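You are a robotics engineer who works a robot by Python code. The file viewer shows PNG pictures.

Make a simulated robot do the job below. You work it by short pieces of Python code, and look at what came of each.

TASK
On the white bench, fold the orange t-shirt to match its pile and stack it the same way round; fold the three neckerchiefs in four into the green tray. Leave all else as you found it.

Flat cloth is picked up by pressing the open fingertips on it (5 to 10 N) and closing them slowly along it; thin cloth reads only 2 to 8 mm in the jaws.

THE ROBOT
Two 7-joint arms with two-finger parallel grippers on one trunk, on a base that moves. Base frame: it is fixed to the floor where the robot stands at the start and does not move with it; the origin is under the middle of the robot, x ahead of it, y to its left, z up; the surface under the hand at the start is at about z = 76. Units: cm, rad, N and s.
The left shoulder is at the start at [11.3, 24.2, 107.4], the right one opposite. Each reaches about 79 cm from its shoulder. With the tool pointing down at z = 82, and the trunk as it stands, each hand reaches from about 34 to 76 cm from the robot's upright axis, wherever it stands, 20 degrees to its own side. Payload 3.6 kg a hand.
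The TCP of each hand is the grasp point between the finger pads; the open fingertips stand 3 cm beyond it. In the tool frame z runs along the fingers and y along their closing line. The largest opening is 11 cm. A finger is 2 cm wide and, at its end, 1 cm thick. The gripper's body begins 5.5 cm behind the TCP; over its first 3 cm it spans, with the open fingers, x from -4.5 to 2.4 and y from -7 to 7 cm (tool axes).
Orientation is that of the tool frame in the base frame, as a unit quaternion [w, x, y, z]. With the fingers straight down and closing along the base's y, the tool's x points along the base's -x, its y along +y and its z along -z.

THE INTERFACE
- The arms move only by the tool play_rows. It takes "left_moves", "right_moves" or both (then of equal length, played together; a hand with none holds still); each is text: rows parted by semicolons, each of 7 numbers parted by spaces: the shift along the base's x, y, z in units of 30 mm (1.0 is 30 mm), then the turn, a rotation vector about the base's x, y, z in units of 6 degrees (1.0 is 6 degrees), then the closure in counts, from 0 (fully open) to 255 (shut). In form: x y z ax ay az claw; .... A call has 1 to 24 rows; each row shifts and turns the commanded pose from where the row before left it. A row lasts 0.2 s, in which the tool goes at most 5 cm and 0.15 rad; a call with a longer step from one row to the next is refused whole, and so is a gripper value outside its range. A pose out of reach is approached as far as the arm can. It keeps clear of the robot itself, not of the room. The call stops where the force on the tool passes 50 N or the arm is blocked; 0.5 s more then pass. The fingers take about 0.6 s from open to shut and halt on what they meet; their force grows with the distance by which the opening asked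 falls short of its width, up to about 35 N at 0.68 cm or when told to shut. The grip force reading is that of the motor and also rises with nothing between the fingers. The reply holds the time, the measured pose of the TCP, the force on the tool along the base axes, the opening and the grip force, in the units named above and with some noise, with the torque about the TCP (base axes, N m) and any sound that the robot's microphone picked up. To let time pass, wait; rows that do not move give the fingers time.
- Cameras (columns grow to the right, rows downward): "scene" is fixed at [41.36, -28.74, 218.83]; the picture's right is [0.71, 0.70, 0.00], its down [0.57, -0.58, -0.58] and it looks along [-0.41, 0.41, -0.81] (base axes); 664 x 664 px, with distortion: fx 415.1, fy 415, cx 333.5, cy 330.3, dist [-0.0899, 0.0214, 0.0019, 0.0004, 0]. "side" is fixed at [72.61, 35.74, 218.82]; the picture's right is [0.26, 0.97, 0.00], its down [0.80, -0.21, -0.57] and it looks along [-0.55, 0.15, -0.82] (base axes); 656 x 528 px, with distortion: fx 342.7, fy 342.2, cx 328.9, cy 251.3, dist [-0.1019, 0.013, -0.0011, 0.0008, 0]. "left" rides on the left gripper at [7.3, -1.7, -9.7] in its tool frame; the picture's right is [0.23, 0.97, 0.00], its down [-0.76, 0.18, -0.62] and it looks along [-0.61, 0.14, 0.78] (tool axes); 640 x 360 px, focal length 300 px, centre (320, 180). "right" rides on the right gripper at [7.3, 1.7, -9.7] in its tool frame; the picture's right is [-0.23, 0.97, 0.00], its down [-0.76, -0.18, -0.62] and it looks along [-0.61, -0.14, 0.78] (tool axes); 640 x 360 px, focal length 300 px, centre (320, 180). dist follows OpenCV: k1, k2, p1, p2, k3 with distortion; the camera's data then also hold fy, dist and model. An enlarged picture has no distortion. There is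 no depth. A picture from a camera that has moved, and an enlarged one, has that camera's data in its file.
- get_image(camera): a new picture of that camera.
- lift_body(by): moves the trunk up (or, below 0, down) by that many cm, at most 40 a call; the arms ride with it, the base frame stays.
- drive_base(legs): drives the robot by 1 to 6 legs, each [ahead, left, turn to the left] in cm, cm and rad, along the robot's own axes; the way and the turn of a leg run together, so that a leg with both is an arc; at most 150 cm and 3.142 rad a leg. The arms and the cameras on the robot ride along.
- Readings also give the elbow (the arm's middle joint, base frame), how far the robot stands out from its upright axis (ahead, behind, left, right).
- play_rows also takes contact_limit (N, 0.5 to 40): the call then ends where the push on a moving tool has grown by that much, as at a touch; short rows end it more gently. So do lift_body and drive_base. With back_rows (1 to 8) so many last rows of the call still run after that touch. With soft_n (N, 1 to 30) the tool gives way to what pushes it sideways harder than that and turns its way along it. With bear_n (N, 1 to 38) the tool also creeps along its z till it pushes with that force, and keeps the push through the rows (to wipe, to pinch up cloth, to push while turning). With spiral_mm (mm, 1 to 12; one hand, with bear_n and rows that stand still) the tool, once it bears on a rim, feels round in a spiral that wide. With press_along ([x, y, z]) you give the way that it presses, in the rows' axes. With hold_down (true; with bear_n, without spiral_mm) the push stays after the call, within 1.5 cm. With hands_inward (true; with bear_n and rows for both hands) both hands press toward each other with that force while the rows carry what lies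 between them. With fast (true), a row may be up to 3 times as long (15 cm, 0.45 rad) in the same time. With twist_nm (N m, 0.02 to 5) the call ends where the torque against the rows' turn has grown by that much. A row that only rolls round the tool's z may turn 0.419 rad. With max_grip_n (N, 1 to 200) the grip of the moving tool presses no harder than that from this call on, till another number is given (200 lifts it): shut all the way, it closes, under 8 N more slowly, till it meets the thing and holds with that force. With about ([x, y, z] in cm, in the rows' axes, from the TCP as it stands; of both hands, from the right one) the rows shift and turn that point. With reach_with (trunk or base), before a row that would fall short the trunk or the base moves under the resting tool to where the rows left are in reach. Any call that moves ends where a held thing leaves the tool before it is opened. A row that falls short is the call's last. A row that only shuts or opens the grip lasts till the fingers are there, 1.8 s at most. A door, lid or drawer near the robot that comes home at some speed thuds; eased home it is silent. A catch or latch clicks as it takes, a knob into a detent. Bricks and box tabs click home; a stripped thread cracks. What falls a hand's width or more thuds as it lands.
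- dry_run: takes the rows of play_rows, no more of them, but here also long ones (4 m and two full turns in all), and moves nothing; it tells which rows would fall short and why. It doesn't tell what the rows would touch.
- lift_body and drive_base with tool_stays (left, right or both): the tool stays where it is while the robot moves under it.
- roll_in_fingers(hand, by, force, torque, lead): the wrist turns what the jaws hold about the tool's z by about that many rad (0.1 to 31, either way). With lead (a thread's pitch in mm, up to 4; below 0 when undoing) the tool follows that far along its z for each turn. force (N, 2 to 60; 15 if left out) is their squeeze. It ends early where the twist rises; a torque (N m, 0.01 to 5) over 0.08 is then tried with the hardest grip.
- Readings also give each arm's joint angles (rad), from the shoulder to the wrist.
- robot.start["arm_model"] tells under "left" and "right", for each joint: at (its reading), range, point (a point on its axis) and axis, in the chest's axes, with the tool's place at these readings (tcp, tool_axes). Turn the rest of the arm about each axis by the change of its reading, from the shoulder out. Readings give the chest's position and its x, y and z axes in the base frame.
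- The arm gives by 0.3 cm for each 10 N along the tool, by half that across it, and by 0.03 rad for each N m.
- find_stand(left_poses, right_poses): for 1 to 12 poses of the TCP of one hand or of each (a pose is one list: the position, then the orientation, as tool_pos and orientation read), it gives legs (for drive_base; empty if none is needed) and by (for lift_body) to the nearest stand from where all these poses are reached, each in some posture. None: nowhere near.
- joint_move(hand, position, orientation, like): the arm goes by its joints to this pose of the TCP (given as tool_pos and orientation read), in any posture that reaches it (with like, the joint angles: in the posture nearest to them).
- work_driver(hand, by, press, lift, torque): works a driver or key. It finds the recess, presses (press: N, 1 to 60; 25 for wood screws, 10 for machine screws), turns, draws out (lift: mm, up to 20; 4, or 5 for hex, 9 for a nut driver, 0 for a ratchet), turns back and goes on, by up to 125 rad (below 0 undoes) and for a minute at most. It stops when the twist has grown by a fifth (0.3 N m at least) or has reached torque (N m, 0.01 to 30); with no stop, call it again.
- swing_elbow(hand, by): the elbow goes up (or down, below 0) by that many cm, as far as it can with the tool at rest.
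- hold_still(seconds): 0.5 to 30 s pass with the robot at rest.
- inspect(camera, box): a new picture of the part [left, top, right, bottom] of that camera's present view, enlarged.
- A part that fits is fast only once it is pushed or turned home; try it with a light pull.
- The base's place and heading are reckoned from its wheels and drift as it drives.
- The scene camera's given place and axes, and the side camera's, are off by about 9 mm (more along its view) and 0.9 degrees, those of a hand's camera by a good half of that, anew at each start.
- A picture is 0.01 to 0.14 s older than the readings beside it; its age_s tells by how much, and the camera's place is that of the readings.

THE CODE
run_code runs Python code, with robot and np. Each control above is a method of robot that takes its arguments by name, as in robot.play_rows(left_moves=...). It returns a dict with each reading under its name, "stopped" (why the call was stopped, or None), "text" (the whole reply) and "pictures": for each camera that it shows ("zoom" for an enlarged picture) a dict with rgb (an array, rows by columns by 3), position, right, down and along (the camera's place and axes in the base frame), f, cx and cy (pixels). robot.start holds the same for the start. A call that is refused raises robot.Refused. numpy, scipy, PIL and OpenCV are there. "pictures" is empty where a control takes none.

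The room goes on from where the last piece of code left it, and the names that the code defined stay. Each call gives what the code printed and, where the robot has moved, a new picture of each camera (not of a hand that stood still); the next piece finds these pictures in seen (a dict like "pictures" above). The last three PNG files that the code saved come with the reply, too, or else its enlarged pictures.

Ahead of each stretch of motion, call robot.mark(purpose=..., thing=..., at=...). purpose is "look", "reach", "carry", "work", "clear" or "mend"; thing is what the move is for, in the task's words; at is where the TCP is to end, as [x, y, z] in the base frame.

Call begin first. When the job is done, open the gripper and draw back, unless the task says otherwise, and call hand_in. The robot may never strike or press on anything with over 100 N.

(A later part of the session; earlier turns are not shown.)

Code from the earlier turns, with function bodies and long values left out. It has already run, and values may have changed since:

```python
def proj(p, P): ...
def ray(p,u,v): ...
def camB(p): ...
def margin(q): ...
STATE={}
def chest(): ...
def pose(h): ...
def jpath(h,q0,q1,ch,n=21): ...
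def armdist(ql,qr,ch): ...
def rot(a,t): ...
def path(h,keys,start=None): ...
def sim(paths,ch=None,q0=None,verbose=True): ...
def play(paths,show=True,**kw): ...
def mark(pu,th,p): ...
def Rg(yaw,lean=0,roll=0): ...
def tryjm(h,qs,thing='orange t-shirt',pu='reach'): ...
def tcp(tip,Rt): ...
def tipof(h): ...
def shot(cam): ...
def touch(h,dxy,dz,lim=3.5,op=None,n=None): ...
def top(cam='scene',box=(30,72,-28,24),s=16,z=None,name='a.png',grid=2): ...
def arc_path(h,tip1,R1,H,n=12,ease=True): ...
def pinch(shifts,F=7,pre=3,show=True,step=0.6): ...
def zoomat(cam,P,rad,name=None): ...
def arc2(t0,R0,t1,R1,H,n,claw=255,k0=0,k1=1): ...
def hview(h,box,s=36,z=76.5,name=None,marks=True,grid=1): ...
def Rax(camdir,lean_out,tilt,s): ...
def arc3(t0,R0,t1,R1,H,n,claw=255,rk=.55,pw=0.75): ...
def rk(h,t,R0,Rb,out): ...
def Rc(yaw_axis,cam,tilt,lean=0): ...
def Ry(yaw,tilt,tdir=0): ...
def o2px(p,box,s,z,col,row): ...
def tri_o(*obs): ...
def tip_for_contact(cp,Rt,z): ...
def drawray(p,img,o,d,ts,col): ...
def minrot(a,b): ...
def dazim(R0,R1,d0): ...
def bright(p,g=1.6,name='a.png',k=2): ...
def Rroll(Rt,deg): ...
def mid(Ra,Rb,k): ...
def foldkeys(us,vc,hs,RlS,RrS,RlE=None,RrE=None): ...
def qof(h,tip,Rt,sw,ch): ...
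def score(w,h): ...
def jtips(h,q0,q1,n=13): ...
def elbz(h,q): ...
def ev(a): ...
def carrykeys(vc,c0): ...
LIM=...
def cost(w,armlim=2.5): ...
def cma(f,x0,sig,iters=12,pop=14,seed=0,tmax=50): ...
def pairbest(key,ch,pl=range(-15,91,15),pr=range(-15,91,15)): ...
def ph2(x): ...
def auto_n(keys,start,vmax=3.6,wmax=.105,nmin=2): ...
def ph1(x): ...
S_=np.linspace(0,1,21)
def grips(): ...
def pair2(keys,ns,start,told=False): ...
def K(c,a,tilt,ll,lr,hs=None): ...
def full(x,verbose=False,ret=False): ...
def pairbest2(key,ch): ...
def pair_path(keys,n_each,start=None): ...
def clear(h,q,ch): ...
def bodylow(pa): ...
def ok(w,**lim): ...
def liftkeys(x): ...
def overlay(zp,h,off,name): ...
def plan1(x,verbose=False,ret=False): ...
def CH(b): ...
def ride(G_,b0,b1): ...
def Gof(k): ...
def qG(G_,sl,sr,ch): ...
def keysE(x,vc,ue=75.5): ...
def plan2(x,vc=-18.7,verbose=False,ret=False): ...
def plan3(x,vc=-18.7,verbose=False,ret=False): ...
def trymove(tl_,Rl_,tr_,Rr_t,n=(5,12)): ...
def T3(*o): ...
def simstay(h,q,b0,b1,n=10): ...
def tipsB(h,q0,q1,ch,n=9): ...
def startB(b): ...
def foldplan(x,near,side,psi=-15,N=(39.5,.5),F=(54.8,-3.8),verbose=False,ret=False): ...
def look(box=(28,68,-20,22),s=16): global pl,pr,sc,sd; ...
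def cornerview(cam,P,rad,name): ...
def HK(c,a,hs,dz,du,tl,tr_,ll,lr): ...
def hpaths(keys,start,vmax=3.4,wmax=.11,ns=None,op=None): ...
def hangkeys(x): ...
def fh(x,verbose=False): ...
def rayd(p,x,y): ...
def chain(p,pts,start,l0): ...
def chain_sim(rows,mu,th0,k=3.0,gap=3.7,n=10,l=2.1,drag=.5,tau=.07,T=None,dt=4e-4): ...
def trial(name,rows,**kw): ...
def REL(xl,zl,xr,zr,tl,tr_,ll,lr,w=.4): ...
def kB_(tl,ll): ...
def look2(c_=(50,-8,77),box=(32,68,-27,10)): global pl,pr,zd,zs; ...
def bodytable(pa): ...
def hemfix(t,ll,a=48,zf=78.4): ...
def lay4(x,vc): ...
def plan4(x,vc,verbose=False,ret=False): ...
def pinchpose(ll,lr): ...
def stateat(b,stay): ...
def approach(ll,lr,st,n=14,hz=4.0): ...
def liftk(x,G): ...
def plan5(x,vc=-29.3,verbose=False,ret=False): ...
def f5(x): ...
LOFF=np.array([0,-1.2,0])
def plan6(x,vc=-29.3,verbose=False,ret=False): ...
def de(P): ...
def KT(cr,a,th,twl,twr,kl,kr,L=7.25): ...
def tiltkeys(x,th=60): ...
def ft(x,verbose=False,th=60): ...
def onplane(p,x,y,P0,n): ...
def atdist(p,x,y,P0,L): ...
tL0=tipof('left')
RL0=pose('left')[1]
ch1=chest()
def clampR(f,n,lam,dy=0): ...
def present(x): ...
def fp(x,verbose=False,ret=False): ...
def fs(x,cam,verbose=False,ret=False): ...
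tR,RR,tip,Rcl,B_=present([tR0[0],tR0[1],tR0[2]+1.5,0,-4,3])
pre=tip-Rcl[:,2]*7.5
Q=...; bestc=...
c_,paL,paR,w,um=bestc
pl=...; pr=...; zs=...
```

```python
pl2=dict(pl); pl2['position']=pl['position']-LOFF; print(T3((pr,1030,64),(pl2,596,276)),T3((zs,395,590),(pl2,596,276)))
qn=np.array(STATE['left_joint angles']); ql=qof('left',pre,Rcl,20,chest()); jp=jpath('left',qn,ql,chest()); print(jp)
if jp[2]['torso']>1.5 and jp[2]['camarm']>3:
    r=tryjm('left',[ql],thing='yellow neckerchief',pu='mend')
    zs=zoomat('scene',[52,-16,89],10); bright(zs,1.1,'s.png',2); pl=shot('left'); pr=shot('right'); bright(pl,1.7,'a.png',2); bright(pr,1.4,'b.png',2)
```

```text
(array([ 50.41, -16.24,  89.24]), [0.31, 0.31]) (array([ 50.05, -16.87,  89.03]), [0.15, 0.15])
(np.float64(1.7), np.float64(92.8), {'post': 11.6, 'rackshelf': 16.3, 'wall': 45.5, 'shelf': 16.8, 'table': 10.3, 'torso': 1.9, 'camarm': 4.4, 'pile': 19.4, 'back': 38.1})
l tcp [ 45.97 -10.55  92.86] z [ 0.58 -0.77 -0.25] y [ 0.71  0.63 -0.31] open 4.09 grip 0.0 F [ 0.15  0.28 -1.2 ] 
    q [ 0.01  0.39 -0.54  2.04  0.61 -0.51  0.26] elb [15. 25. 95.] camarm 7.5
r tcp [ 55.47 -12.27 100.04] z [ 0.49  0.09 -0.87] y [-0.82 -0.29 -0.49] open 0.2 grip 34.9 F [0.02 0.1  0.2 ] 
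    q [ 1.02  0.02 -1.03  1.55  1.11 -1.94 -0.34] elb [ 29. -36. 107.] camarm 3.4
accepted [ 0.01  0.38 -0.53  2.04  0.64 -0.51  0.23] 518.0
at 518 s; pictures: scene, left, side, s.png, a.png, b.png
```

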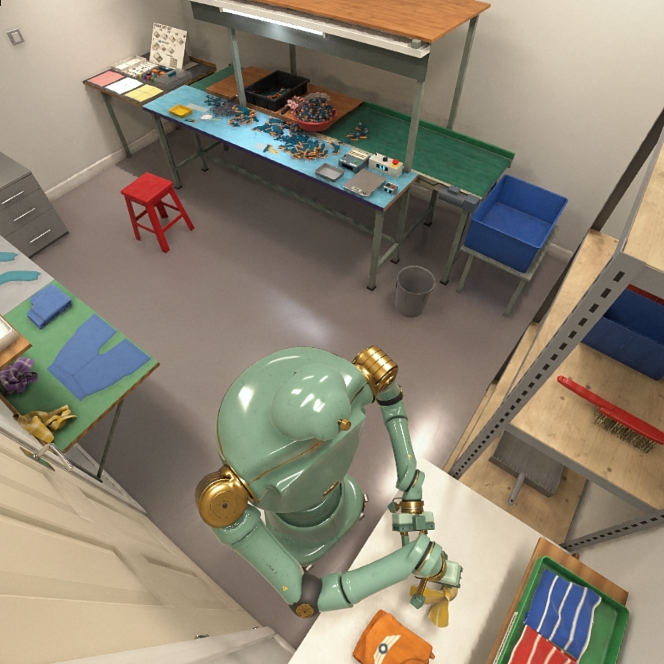

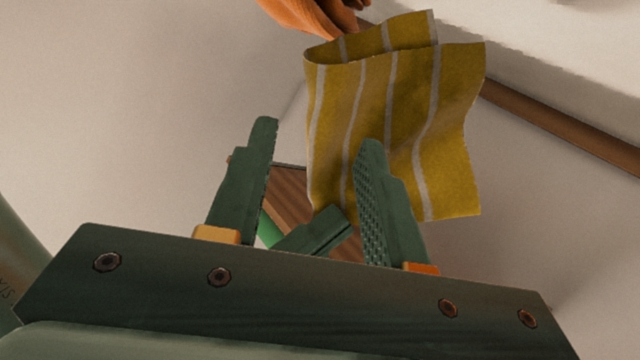

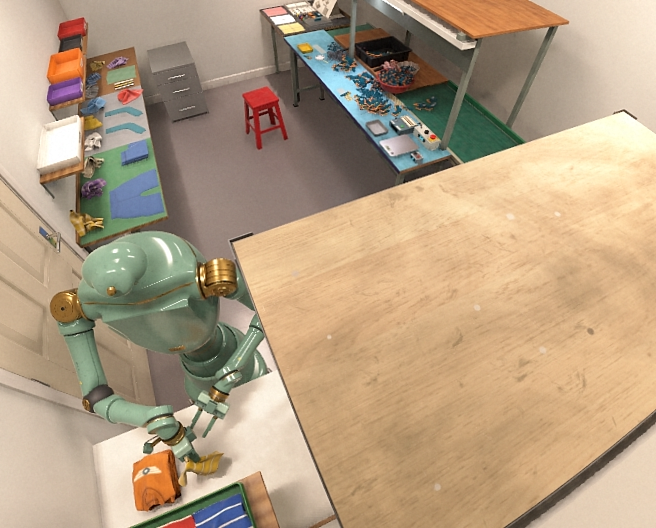

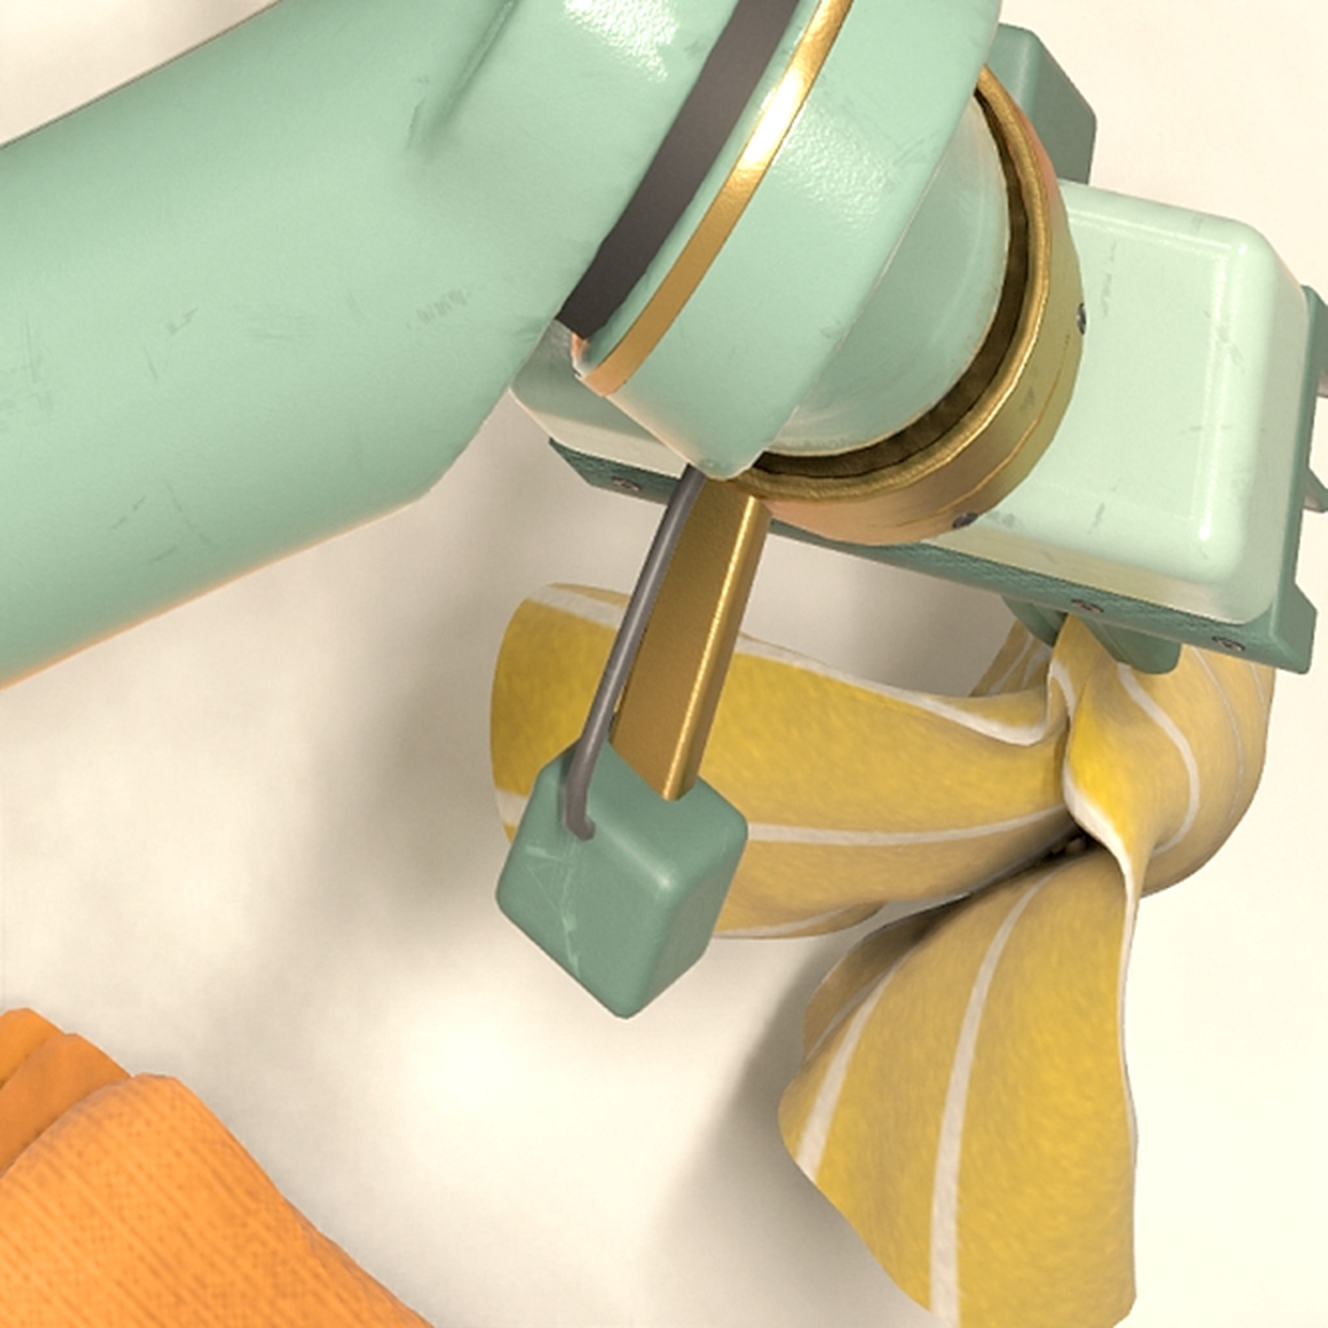

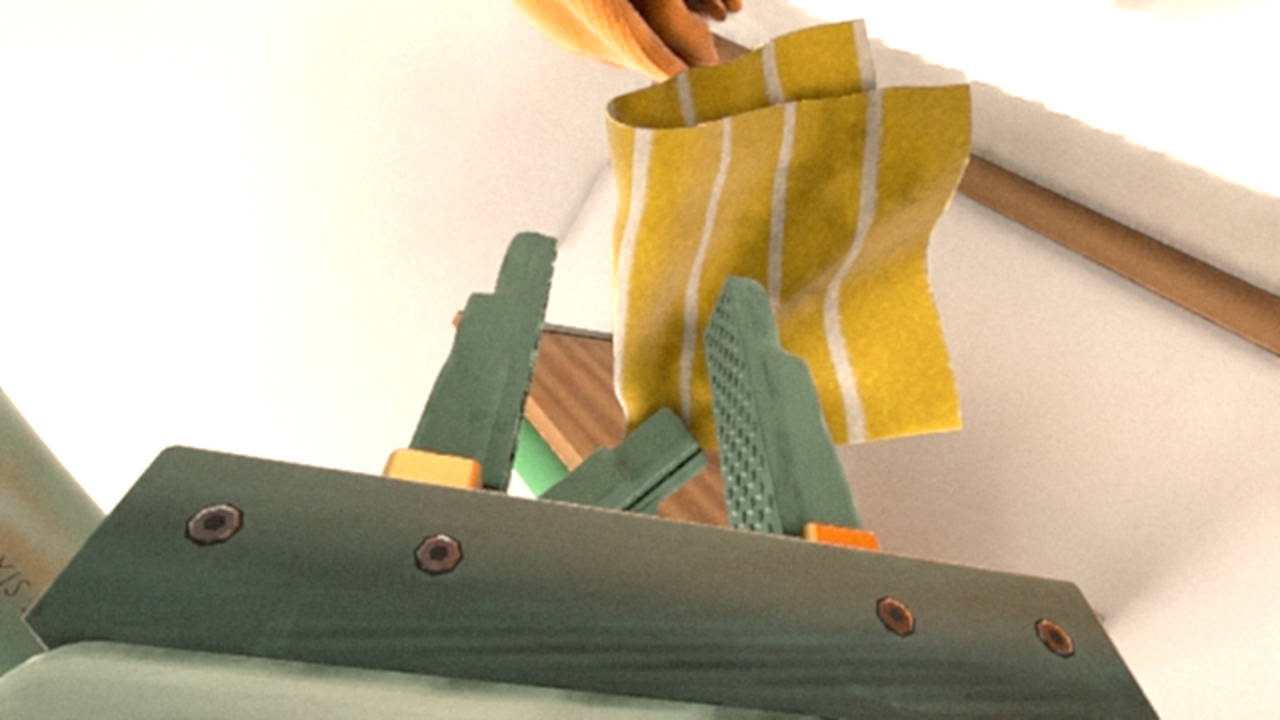

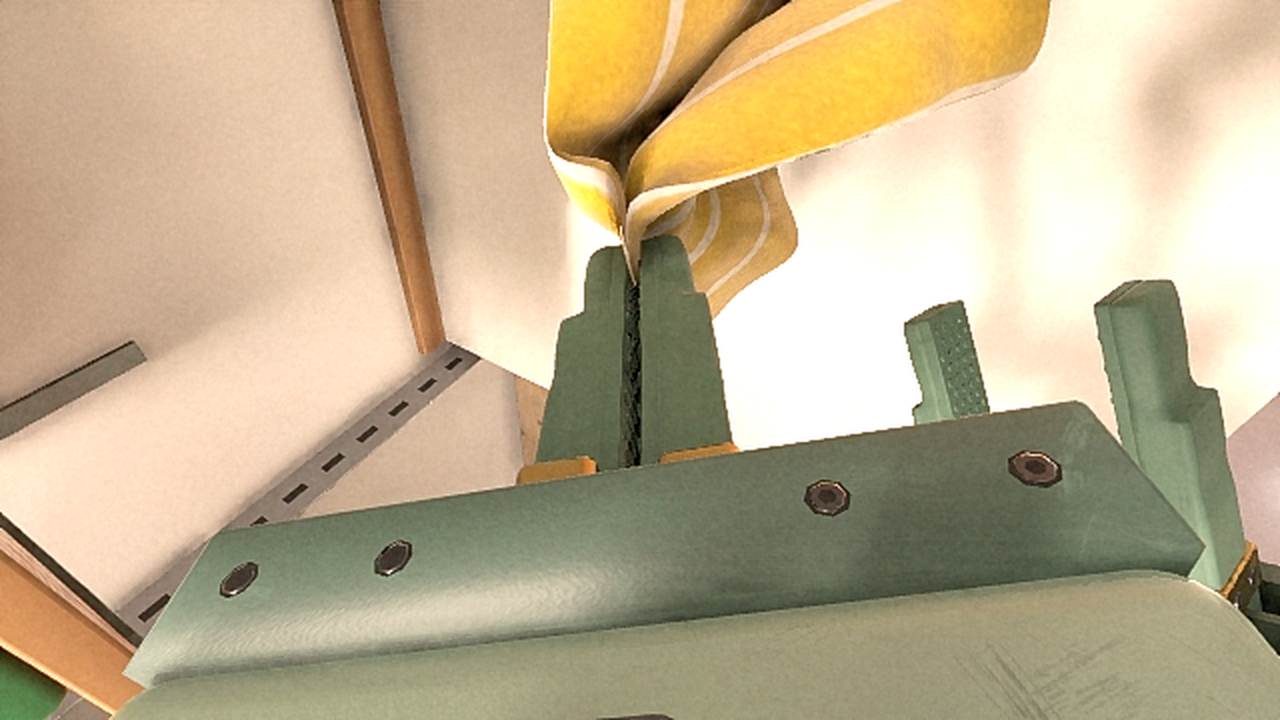

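```python
import linecache
ks=sorted([k for k in linecache.cache if k.startswith('code')], key=lambda s:int(s[4:]) if s[4:].isdigit() else -1)
import inspect as _i
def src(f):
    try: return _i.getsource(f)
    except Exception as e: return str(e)
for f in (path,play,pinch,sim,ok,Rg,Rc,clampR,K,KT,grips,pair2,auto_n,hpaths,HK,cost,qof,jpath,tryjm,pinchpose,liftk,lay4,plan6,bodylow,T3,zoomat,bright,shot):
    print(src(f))
```

```text
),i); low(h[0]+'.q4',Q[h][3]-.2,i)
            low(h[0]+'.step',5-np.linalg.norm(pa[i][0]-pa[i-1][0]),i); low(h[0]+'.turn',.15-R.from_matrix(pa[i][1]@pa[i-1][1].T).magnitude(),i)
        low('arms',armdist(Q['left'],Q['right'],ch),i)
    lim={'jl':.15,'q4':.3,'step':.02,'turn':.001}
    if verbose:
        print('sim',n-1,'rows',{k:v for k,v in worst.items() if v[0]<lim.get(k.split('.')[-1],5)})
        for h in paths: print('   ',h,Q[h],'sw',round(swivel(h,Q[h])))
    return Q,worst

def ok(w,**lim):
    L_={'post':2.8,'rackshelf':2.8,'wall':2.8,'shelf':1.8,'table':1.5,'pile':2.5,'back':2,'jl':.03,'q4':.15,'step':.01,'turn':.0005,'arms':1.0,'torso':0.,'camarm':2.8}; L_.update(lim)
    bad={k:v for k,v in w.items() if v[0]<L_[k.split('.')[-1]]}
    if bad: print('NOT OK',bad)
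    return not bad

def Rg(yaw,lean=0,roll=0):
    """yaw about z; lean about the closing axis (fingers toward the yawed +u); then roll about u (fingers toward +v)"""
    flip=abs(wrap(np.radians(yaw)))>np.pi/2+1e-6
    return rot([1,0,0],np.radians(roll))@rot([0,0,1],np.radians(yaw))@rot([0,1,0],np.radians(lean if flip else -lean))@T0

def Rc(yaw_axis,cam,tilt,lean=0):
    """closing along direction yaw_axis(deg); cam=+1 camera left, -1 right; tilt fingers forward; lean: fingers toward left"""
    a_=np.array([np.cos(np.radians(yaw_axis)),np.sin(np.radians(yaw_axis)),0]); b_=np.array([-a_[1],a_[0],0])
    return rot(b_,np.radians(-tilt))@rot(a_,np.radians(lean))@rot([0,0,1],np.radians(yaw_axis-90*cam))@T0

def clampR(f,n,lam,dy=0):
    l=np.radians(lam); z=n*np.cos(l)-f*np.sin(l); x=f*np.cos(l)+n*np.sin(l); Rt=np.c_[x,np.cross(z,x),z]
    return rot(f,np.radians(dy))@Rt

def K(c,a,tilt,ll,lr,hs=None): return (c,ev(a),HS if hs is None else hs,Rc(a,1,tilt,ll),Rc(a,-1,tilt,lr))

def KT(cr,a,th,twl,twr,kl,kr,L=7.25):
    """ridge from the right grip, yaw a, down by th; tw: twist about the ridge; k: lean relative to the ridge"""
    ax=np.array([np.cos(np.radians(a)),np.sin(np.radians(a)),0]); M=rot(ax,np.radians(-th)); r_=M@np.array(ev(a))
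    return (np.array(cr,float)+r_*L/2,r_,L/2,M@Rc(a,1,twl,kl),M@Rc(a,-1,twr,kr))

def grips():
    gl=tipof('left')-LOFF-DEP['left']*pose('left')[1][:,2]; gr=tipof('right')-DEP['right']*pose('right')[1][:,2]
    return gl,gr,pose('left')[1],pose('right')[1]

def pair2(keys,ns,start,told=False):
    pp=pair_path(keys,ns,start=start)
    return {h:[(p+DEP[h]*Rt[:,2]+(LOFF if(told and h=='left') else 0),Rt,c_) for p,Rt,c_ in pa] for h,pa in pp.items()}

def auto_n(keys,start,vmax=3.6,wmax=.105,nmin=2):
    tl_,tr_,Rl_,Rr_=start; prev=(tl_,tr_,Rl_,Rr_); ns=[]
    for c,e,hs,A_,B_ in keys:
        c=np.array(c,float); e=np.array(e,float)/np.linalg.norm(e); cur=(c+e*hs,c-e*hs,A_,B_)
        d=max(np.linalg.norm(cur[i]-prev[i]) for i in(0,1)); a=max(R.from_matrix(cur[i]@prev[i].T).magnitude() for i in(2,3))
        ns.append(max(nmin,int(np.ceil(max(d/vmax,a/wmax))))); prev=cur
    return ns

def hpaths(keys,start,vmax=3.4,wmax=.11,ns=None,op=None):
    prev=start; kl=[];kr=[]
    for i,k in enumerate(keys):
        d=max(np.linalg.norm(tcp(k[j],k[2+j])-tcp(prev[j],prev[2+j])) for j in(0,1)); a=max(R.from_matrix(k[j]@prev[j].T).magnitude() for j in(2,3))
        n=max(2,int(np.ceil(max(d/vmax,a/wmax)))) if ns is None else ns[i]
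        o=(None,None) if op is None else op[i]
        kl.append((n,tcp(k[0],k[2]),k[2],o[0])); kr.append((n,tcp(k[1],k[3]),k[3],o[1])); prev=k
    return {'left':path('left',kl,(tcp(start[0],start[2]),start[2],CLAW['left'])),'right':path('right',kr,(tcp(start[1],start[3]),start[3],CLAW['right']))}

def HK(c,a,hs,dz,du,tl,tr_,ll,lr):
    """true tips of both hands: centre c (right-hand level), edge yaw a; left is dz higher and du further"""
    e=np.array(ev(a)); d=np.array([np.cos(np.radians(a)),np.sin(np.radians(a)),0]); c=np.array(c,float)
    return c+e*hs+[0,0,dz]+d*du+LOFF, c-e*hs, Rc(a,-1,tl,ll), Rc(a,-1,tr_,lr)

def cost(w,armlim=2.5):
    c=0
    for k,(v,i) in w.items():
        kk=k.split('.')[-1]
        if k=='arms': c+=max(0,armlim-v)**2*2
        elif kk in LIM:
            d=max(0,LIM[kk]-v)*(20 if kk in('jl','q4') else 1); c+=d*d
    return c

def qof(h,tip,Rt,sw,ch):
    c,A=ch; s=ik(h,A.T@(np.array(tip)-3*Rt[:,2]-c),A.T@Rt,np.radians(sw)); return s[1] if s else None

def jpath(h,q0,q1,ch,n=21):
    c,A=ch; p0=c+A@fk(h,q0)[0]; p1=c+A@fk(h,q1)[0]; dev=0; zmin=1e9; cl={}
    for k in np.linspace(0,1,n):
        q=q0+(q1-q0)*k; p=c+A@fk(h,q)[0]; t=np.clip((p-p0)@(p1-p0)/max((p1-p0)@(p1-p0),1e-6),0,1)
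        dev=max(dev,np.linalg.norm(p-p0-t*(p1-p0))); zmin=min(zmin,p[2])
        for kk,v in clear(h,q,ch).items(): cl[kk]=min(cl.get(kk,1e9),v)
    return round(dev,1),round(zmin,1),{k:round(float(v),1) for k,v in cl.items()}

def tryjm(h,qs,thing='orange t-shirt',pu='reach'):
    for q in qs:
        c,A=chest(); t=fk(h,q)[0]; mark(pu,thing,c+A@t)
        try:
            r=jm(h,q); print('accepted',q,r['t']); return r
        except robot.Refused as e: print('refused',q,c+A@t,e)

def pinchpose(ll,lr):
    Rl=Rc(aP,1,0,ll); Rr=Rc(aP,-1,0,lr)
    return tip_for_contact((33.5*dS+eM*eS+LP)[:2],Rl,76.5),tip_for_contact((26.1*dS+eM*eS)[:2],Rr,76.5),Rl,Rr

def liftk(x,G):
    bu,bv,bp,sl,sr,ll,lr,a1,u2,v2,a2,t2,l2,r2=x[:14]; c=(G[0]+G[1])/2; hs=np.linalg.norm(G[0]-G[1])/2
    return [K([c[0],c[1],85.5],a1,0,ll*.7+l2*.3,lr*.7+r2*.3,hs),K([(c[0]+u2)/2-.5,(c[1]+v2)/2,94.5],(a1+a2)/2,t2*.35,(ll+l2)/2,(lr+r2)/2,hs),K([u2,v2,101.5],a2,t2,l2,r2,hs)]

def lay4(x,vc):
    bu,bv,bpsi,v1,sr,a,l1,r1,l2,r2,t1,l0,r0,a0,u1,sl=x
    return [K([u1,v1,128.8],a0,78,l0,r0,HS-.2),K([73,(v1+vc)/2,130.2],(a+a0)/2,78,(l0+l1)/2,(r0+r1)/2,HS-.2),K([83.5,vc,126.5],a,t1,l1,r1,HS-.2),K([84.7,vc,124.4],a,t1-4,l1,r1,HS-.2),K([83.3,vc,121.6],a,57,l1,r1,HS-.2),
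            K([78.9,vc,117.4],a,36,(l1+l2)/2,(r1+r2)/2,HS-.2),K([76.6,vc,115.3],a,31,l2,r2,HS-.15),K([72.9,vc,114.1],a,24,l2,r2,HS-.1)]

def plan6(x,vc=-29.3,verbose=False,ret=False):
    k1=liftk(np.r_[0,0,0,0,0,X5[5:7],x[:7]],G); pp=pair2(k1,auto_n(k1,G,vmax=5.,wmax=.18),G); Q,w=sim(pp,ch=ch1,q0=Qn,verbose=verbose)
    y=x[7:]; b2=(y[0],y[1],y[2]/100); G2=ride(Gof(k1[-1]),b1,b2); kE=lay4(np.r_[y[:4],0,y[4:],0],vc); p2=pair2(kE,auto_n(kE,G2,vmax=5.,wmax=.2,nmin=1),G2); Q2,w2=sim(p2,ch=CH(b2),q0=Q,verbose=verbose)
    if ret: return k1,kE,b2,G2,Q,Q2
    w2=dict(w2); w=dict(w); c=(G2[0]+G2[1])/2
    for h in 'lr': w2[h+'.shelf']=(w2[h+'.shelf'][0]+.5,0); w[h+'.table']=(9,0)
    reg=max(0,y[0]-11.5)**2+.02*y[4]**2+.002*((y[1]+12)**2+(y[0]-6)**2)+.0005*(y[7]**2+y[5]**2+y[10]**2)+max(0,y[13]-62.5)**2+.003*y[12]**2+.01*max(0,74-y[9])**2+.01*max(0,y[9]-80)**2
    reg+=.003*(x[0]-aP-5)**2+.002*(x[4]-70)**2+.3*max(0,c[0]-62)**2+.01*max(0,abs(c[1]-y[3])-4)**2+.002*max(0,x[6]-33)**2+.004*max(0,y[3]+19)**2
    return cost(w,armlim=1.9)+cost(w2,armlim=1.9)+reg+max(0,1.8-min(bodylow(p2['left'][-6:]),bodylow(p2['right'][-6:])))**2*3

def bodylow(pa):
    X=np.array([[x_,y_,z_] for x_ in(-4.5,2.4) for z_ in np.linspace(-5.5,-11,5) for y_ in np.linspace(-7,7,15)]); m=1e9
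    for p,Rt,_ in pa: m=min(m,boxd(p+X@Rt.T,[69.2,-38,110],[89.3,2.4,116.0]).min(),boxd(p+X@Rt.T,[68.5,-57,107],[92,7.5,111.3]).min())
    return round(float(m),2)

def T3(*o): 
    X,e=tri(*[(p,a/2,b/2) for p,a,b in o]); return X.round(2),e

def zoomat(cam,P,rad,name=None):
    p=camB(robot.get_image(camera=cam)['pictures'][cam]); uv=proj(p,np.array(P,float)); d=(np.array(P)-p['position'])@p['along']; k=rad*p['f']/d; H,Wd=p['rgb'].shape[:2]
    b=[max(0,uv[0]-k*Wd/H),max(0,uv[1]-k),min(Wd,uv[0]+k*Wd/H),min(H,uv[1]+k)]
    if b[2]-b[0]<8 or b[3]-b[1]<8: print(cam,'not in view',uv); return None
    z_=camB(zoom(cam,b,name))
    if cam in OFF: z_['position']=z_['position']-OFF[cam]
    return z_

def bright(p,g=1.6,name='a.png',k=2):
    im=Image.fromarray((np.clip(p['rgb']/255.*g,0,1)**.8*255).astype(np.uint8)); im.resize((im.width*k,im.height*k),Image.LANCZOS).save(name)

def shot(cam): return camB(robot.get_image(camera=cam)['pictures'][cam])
at 518 s; pictures: none, as the robot has not moved
```

```python
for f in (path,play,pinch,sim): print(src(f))
zs=zoomat('scene',[54,-16,89],13); bright(zs,1.1,'s.png',2); pl=shot('left'); pr=shot('right'); bright(pl,1.7,'a.png',2); bright(pr,1.4,'b.png',2)
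import re
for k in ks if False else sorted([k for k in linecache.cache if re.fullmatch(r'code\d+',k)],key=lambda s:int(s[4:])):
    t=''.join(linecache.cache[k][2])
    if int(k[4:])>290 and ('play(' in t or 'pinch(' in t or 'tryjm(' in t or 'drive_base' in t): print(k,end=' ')
```

```text
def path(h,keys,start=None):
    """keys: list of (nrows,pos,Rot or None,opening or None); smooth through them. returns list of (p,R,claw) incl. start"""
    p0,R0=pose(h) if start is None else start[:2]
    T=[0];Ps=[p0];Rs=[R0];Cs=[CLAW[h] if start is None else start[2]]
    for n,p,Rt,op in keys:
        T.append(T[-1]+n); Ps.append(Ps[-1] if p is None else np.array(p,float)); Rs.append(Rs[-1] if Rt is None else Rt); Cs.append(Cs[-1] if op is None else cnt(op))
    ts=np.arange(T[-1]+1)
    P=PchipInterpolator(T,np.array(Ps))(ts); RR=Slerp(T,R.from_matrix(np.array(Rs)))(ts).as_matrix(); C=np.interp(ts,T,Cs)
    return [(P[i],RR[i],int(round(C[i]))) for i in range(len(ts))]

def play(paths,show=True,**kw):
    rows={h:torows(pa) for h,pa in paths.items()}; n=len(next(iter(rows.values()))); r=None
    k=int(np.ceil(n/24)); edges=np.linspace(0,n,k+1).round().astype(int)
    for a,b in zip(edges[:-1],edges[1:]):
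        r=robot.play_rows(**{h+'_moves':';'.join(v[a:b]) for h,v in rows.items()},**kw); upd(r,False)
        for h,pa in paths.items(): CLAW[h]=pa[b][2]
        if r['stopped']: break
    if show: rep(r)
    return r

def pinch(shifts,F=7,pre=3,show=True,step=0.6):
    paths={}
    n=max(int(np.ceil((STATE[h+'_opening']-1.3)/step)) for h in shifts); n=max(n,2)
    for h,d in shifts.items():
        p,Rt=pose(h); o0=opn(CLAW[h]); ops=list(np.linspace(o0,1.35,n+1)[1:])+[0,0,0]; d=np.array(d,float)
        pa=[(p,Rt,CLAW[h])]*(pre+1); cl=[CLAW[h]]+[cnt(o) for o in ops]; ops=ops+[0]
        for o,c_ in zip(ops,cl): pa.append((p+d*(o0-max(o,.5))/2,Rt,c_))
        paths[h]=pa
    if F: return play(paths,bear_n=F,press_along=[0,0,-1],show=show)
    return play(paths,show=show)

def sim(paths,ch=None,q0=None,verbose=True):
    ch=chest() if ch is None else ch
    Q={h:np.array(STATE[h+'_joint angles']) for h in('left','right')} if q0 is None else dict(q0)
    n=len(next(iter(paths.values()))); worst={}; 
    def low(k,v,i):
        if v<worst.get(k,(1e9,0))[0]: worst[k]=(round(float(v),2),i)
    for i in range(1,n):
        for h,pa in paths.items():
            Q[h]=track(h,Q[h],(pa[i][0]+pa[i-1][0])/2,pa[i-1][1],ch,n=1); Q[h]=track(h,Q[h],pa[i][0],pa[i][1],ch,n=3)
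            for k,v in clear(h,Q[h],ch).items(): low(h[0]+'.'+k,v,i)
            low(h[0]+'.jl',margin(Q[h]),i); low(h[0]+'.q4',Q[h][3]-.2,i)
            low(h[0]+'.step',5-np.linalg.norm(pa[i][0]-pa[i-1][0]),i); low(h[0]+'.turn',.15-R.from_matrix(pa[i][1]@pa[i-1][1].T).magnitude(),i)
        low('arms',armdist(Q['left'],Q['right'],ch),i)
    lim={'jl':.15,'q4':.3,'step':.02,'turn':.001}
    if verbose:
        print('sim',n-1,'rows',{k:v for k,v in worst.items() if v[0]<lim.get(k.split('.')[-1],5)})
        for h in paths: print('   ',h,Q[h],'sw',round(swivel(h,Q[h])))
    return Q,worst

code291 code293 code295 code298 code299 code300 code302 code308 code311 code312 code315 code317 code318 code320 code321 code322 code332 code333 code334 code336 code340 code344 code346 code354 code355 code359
at 518 s; pictures: s.png, a.png, b.png
```

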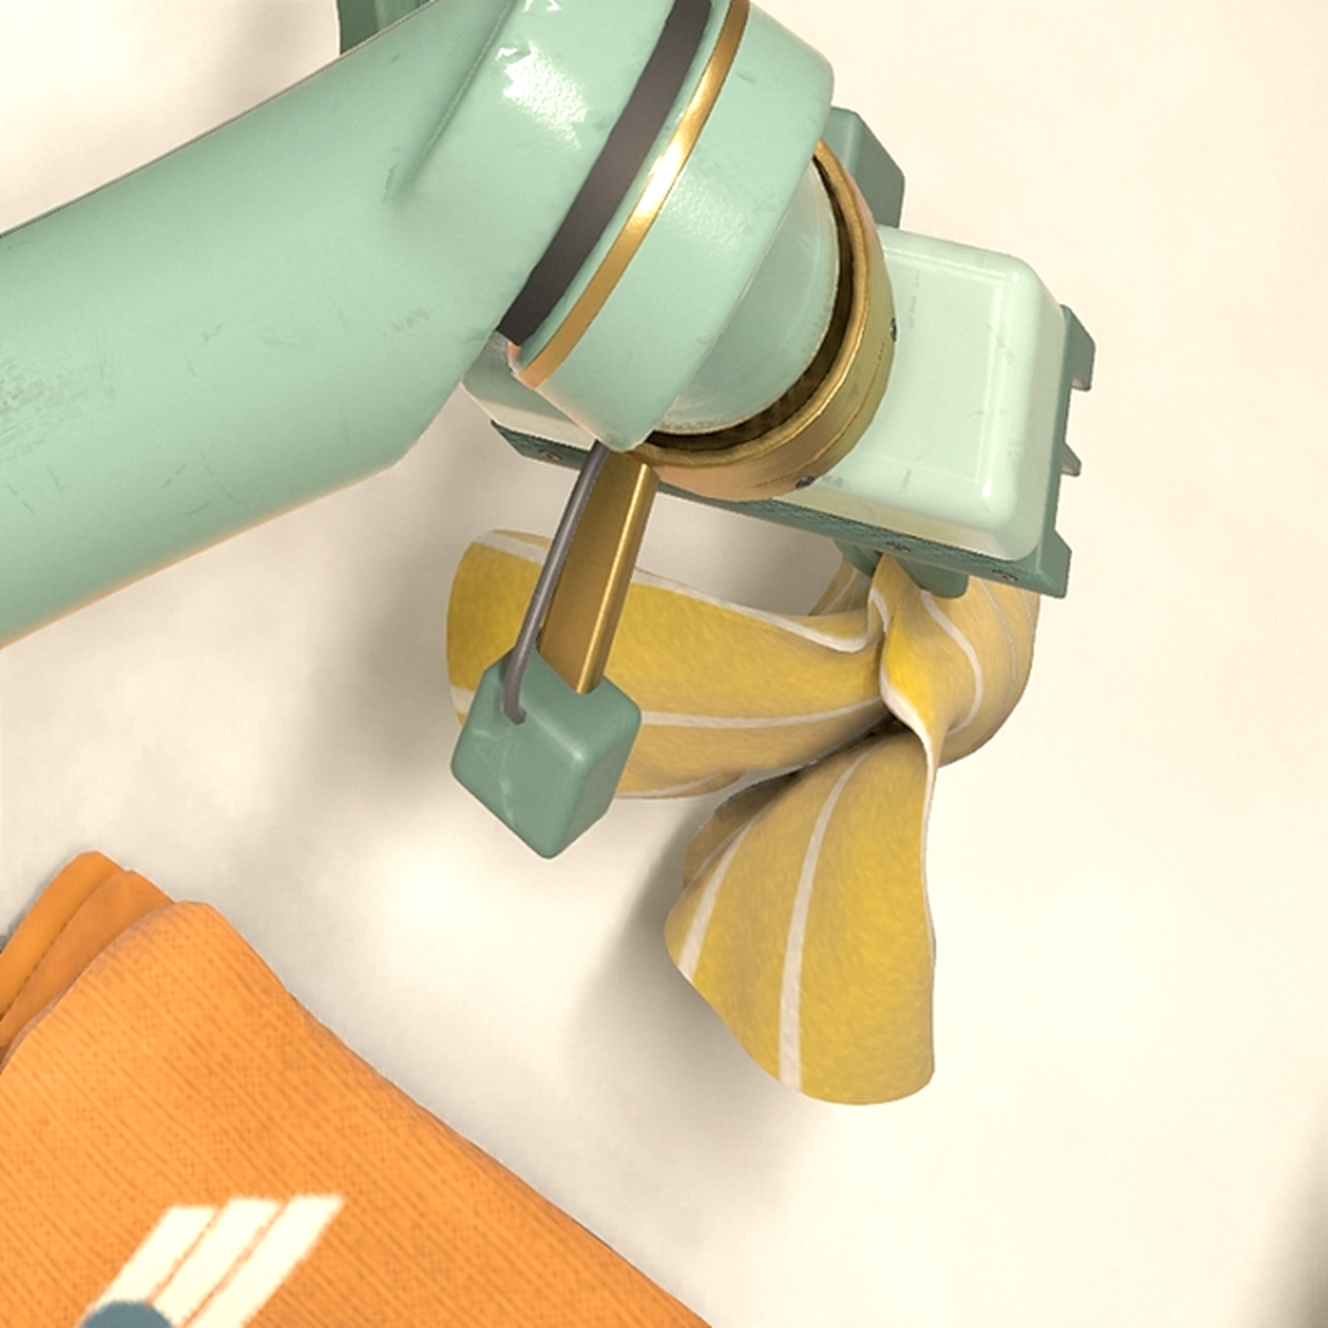

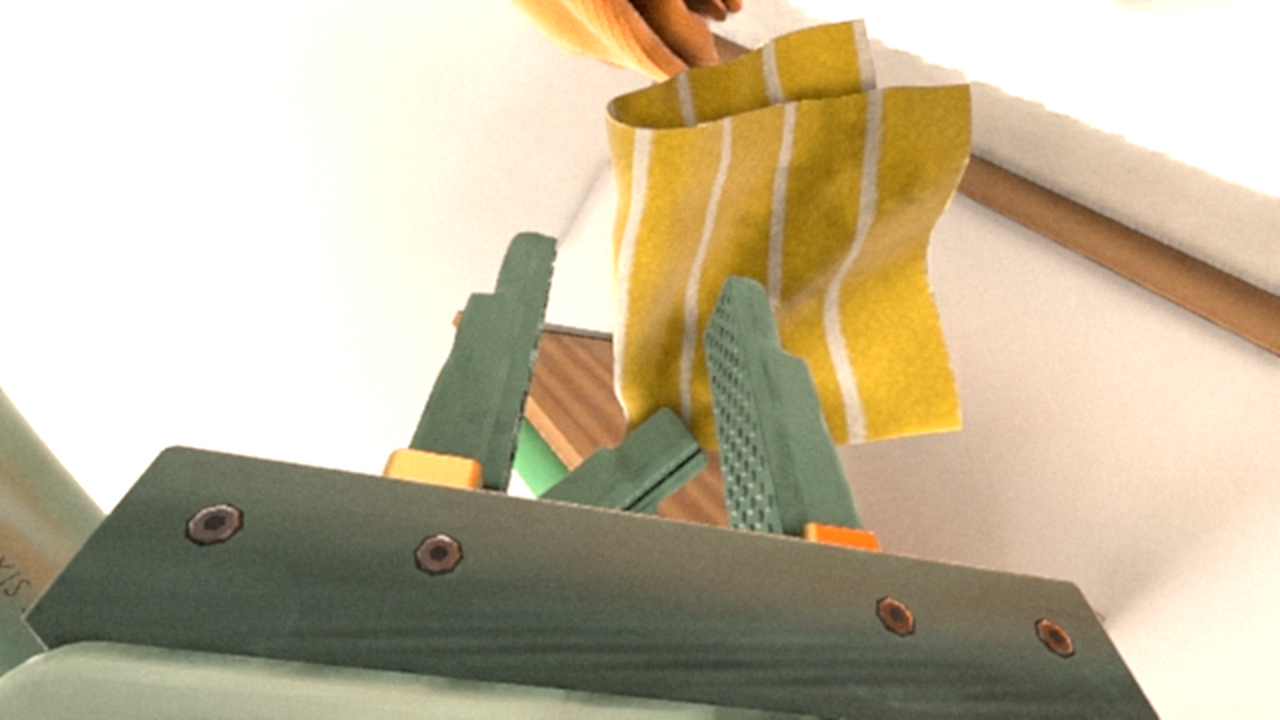

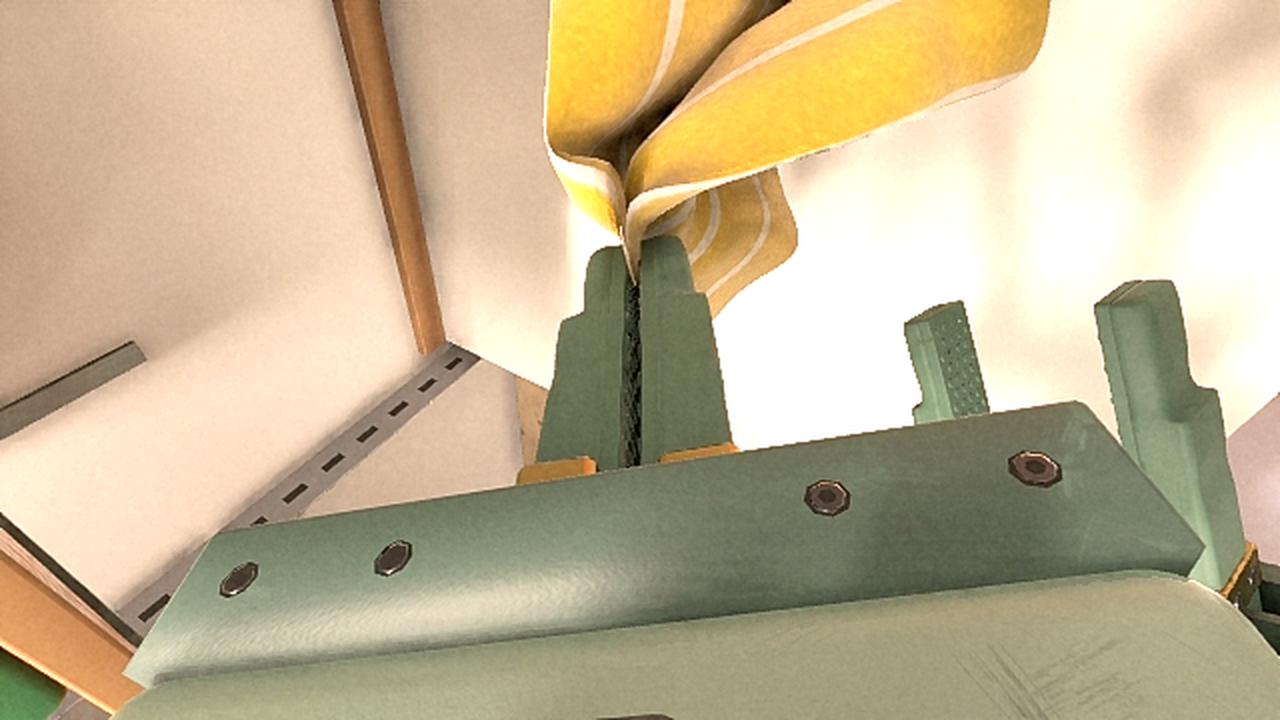

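```python
pl2=dict(pl); pl2['position']=pl['position']-LOFF
X,e=T3((pl2,643,130),(zs,472,540),(pr,1032,64)); print(X,e)
print(T3((pl2,643,130),(pr,1032,64)),T3((pl2,643,130),(zs,472,540)),T3((zs,472,540),(pr,1032,64)))
print('s3?',T3((pl2,727,120),(zs,455,700)))
pL,RL=pose('left'); tL=tipof('left')
print('tool frame rel. to present tip',RL.T@(X+LOFF-tL),' rel to planned tip',RL.T@(X+LOFF-tip))
# the right camera sees the left fingertips: check LOFF
for s in(1,-1):
    P=tL+RL[:,1]*s*(STATE['left_opening']/2+.5)-LOFF; print(s,np.array(proj(pr,P))*2)
for s in(1,-1):
    P=tip+RL[:,1]*s*2.05; print('planned inner tip',s,np.array(proj(pl,P))*2, 'now',np.array(proj(pl,tL+RL[:,1]*s*2.05))*2)
zl=camB(robot.inspect(camera='left',box=[270,0,500,130])['pictures']['zoom']); bright(zl,1.8,'a.png',2)
zd=zoomat('side',[54,-16,89],13); bright(zd,1.2,'d.png',2)
```

```text
[ 50.25 -16.55  89.25] [0.13, 0.68, 0.55]
(array([ 50.53, -16.37,  89.33]), [0.21, 0.21]) (array([ 50.01, -16.7 ,  89.23]), [0.4, 0.4]) (array([ 50.27, -16.16,  86.88]), [0.58, 0.58])
s3? (array([ 52.38, -18.  ,  87.26]), [2.02, 2.02])
tool frame rel. to present tip [ 1.63 -0.4   5.96]  rel to planned tip [ 1.48 -0.44 -1.67]
1 [960.11 312.09]
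-1 [1182.42  295.91]
planned inner tip 1 [700.81 170.18] now [721.04 290.93]
planned inner tip -1 [584.19 143.12] now [557.42 257.56]
at 518 s; pictures: a.png, d.png
```

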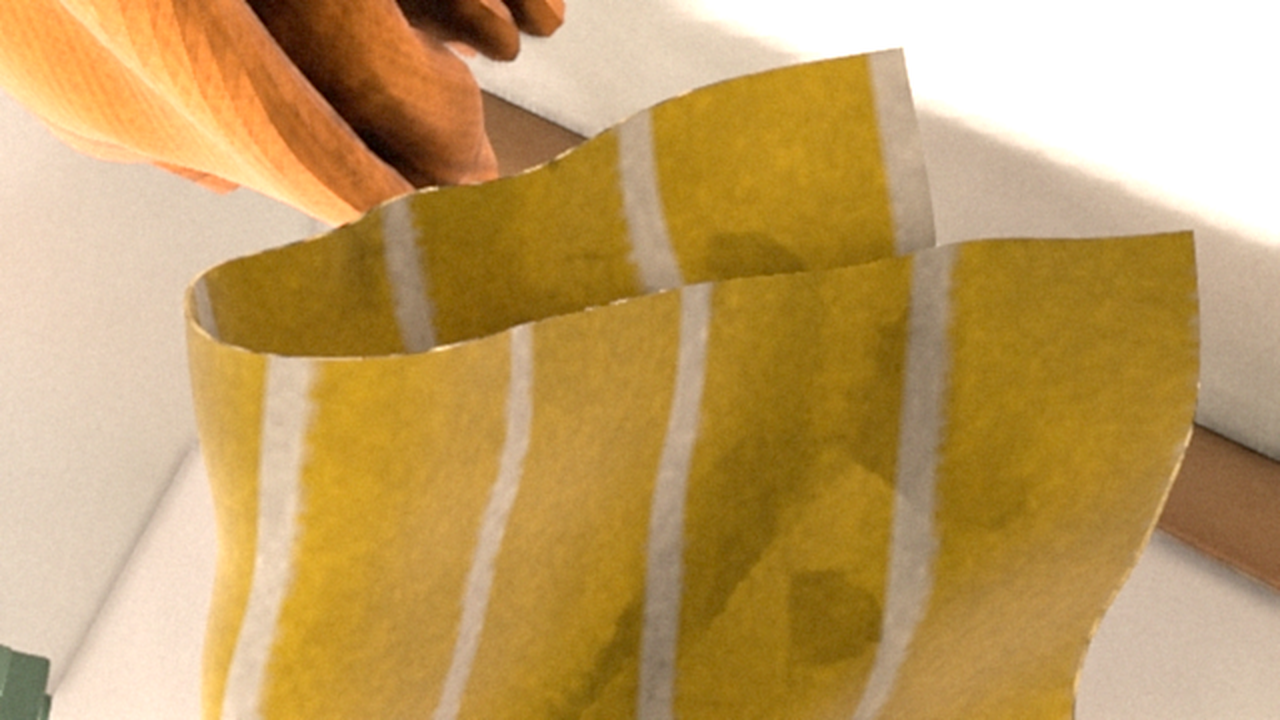

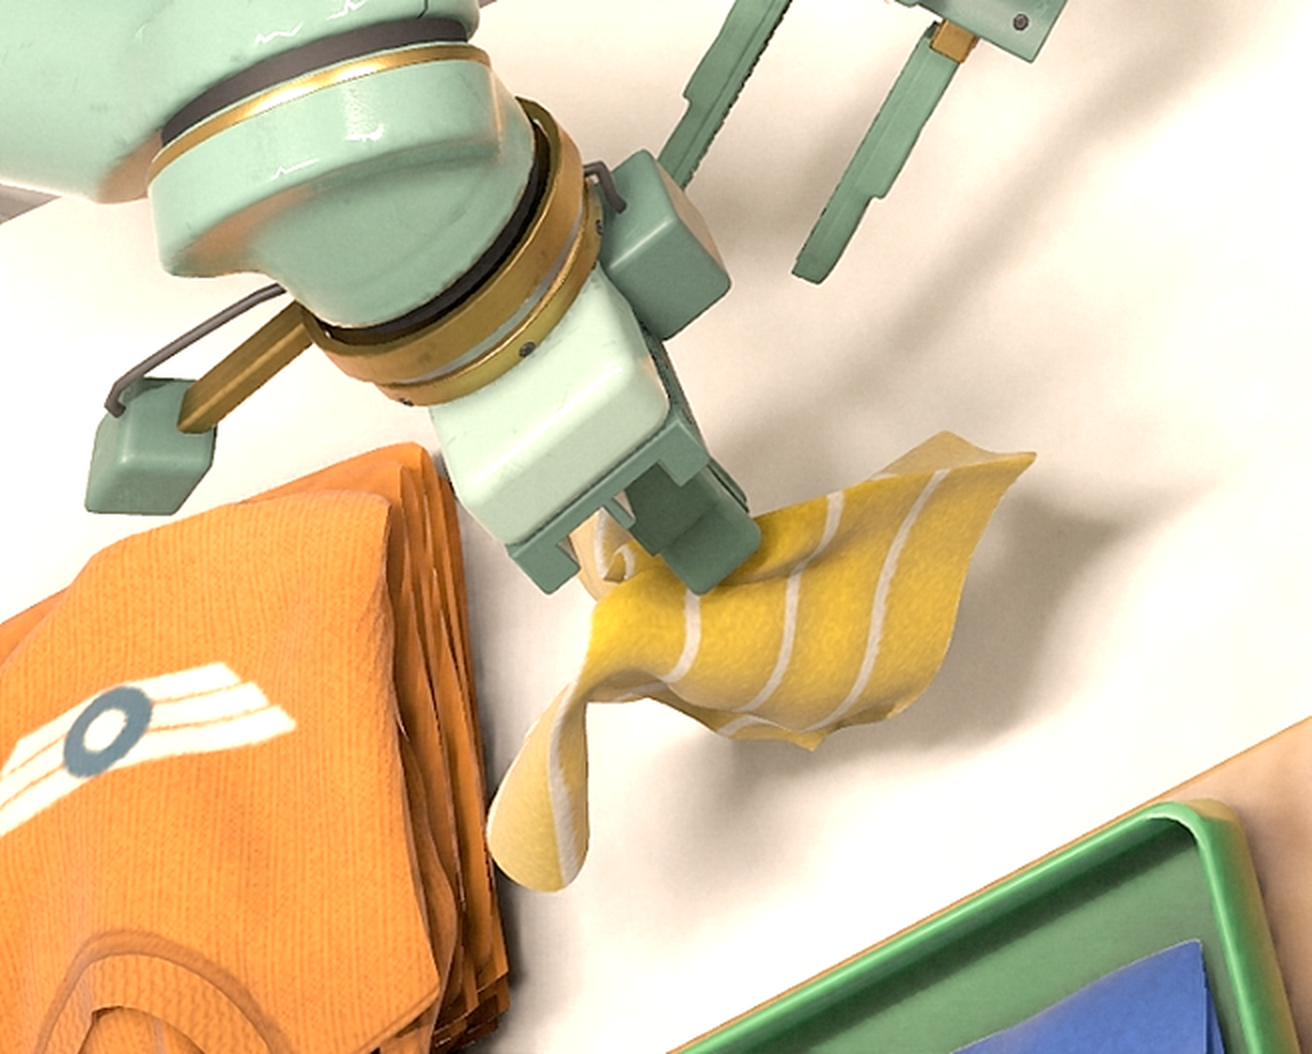

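```python
zl2=dict(zl); zl2['position']=zl['position']-LOFF
S4,e=T3((zl2,292,357),(zs,472,540),(pr,1032,64)); S5,e5=T3((zl2,200,280),(zs,455,700)); print(S4,e,S5,e5,np.linalg.norm(S5-S4))
tf=lambda X:np.round(RL.T@(np.array(X)+LOFF-tL),2)
print('s4',tf(S4),'s5',tf(S5))
for nm,(x,y),P0 in(('s3',(522,325),S4),('s5',(200,280),S4)):
    a,b=atdist(zl2,x,y,P0,3.15); print(nm,a,b,tf(a),tf(b))
a,S3=atdist(zl2,522,325,S4,3.2); a,S2=atdist(zl2,697,285,S3,3.2); print('s2',tf(a),tf(S2))
for nm,(x,y) in(('mid45',(192,320)),('mid45b',(225,345))):
    a,b=atdist(zl2,x,y,S4,1.6); print(nm,tf(a),tf(b))
# fold line further up
o1,d1=ray(zs,472/2,540/2); o2,d2=ray(zs,700/2,600/2); n_=np.cross(d1,d2)
for x,y in((275,500),(245,700)): print('s4 up',tf(onplane(zl2,x,y,o1,n_)))
for x,y in((930,105),(830,148)): print('s4 up (right cam)',tf(onplane(pr,x,y,o1,n_)))
```

```text
[ 50.25 -16.54  89.2 ] [0.14, 0.68, 0.55] [ 51.13 -19.6   89.04] [0.3, 0.3] 3.1880401503117892
s4 [ 1.68 -0.38  5.97] s5 [ 1.49 -1.65  8.89]
s3 [ 50.  -13.7  87.8] [ 52.9 -15.9  87.6] [3.05 1.68 3.97] [2.08 2.4  7.41]
s5 [ 47.4 -15.1  89.1] [ 51.4 -19.5  89.1] [ 2.9  -1.45  3.22] [ 1.32 -1.41  8.95]
s2 [3.5  3.44 4.9 ] [2.56 4.78 9.49]
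mid45 [ 2.02 -1.42  4.8 ] [ 1.39 -1.43  7.13]
mid45b [ 1.98 -1.09  4.55] [ 1.06 -0.97  7.38]
s4 up [-0.12 -0.07  6.16]
s4 up [-2.71  0.14  6.04]
s4 up (right cam) [-4.61 -0.81  5.63]
s4 up (right cam) [-7.56 -0.76  5.44]
at 518 s; pictures: none, as the robot has not moved
```

```python
print([np.round(j['range'],2).tolist() for j in (robot.start['arm_model']['left'] if isinstance(robot.start['arm_model']['left'],list) else robot.start['arm_model']['left']['joints'])])
Qn={h:np.array(STATE[h+'_joint angles']) for h in('left','right')}; ch1=chest()
def clamp_path(psi,op=5.2):
    Rn=RL@rot([1,0,0],np.radians(-psi)); tp=tL+RL@np.array([.35,.25,7.75]); Rm=mid(RL,Rn,.8)
    return path('left',[(4,tcp(tp-Rn[:,2]*3.6,Rm),Rm,op),(3,tcp(tp,Rn),Rn,op)]),tp,Rn
for psi in(15,23):
    pa,tp,Rn=clamp_path(psi); print(psi,tp,Rn[:,2],RL.T@Rn[:,2]); Q,w=sim({'left':pa})
```

```text
Traceback (most recent call last):
  File "code364", line 1, in <module>
    print([np.round(j['range'],2).tolist() for j in (robot.start['arm_model']['left'] if isinstance(robot.start['arm_model']['left'],list) else robot.start['arm_model']['left']['joints'])])
                                                                                                                                                ~~~~~~~~~~~~~~~~~~~~~~~~~~~~~~~~^^^^^^^^^^
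KeyError: 'joints'
at 518 s; pictures: none, as the robot has not moved
```

```python
am=robot.start['arm_model']['left']; print(am.keys()); print(am.get('range')); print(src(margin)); print(LIM)
Qn={h:np.array(STATE[h+'_joint angles']) for h in('left','right')}; ch1=chest()
def clamp_path(psi,op=5.2):
    Rn=RL@rot([1,0,0],np.radians(-psi)); tp=tL+RL@np.array([.35,.25,7.75]); Rm=mid(RL,Rn,.8)
    return path('left',[(4,tcp(tp-Rn[:,2]*3.6,Rm),Rm,op),(3,tcp(tp,Rn),Rn,op)]),tp,Rn
for psi in(15,23):
    pa,tp,Rn=clamp_path(psi); print(psi,tp,Rn[:,2],RL.T@Rn[:,2]); Q,w=sim({'left':pa})
```

```text
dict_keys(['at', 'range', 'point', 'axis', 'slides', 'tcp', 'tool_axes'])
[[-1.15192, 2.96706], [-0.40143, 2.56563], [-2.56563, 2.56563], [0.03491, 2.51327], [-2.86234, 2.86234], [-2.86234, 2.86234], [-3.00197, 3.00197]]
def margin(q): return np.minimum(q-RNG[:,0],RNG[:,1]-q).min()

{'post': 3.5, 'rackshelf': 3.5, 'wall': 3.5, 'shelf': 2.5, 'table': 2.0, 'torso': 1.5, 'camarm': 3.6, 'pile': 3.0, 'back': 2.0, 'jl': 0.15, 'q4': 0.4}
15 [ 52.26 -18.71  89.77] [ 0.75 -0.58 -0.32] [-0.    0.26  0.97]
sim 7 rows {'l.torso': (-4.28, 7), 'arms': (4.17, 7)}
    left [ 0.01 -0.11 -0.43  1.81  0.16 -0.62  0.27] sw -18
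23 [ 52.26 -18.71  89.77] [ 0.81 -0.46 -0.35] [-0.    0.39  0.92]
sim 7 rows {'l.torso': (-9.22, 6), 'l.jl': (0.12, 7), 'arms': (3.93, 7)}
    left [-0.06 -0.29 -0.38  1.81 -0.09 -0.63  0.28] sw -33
at 518 s; pictures: none, as the robot has not moved
```

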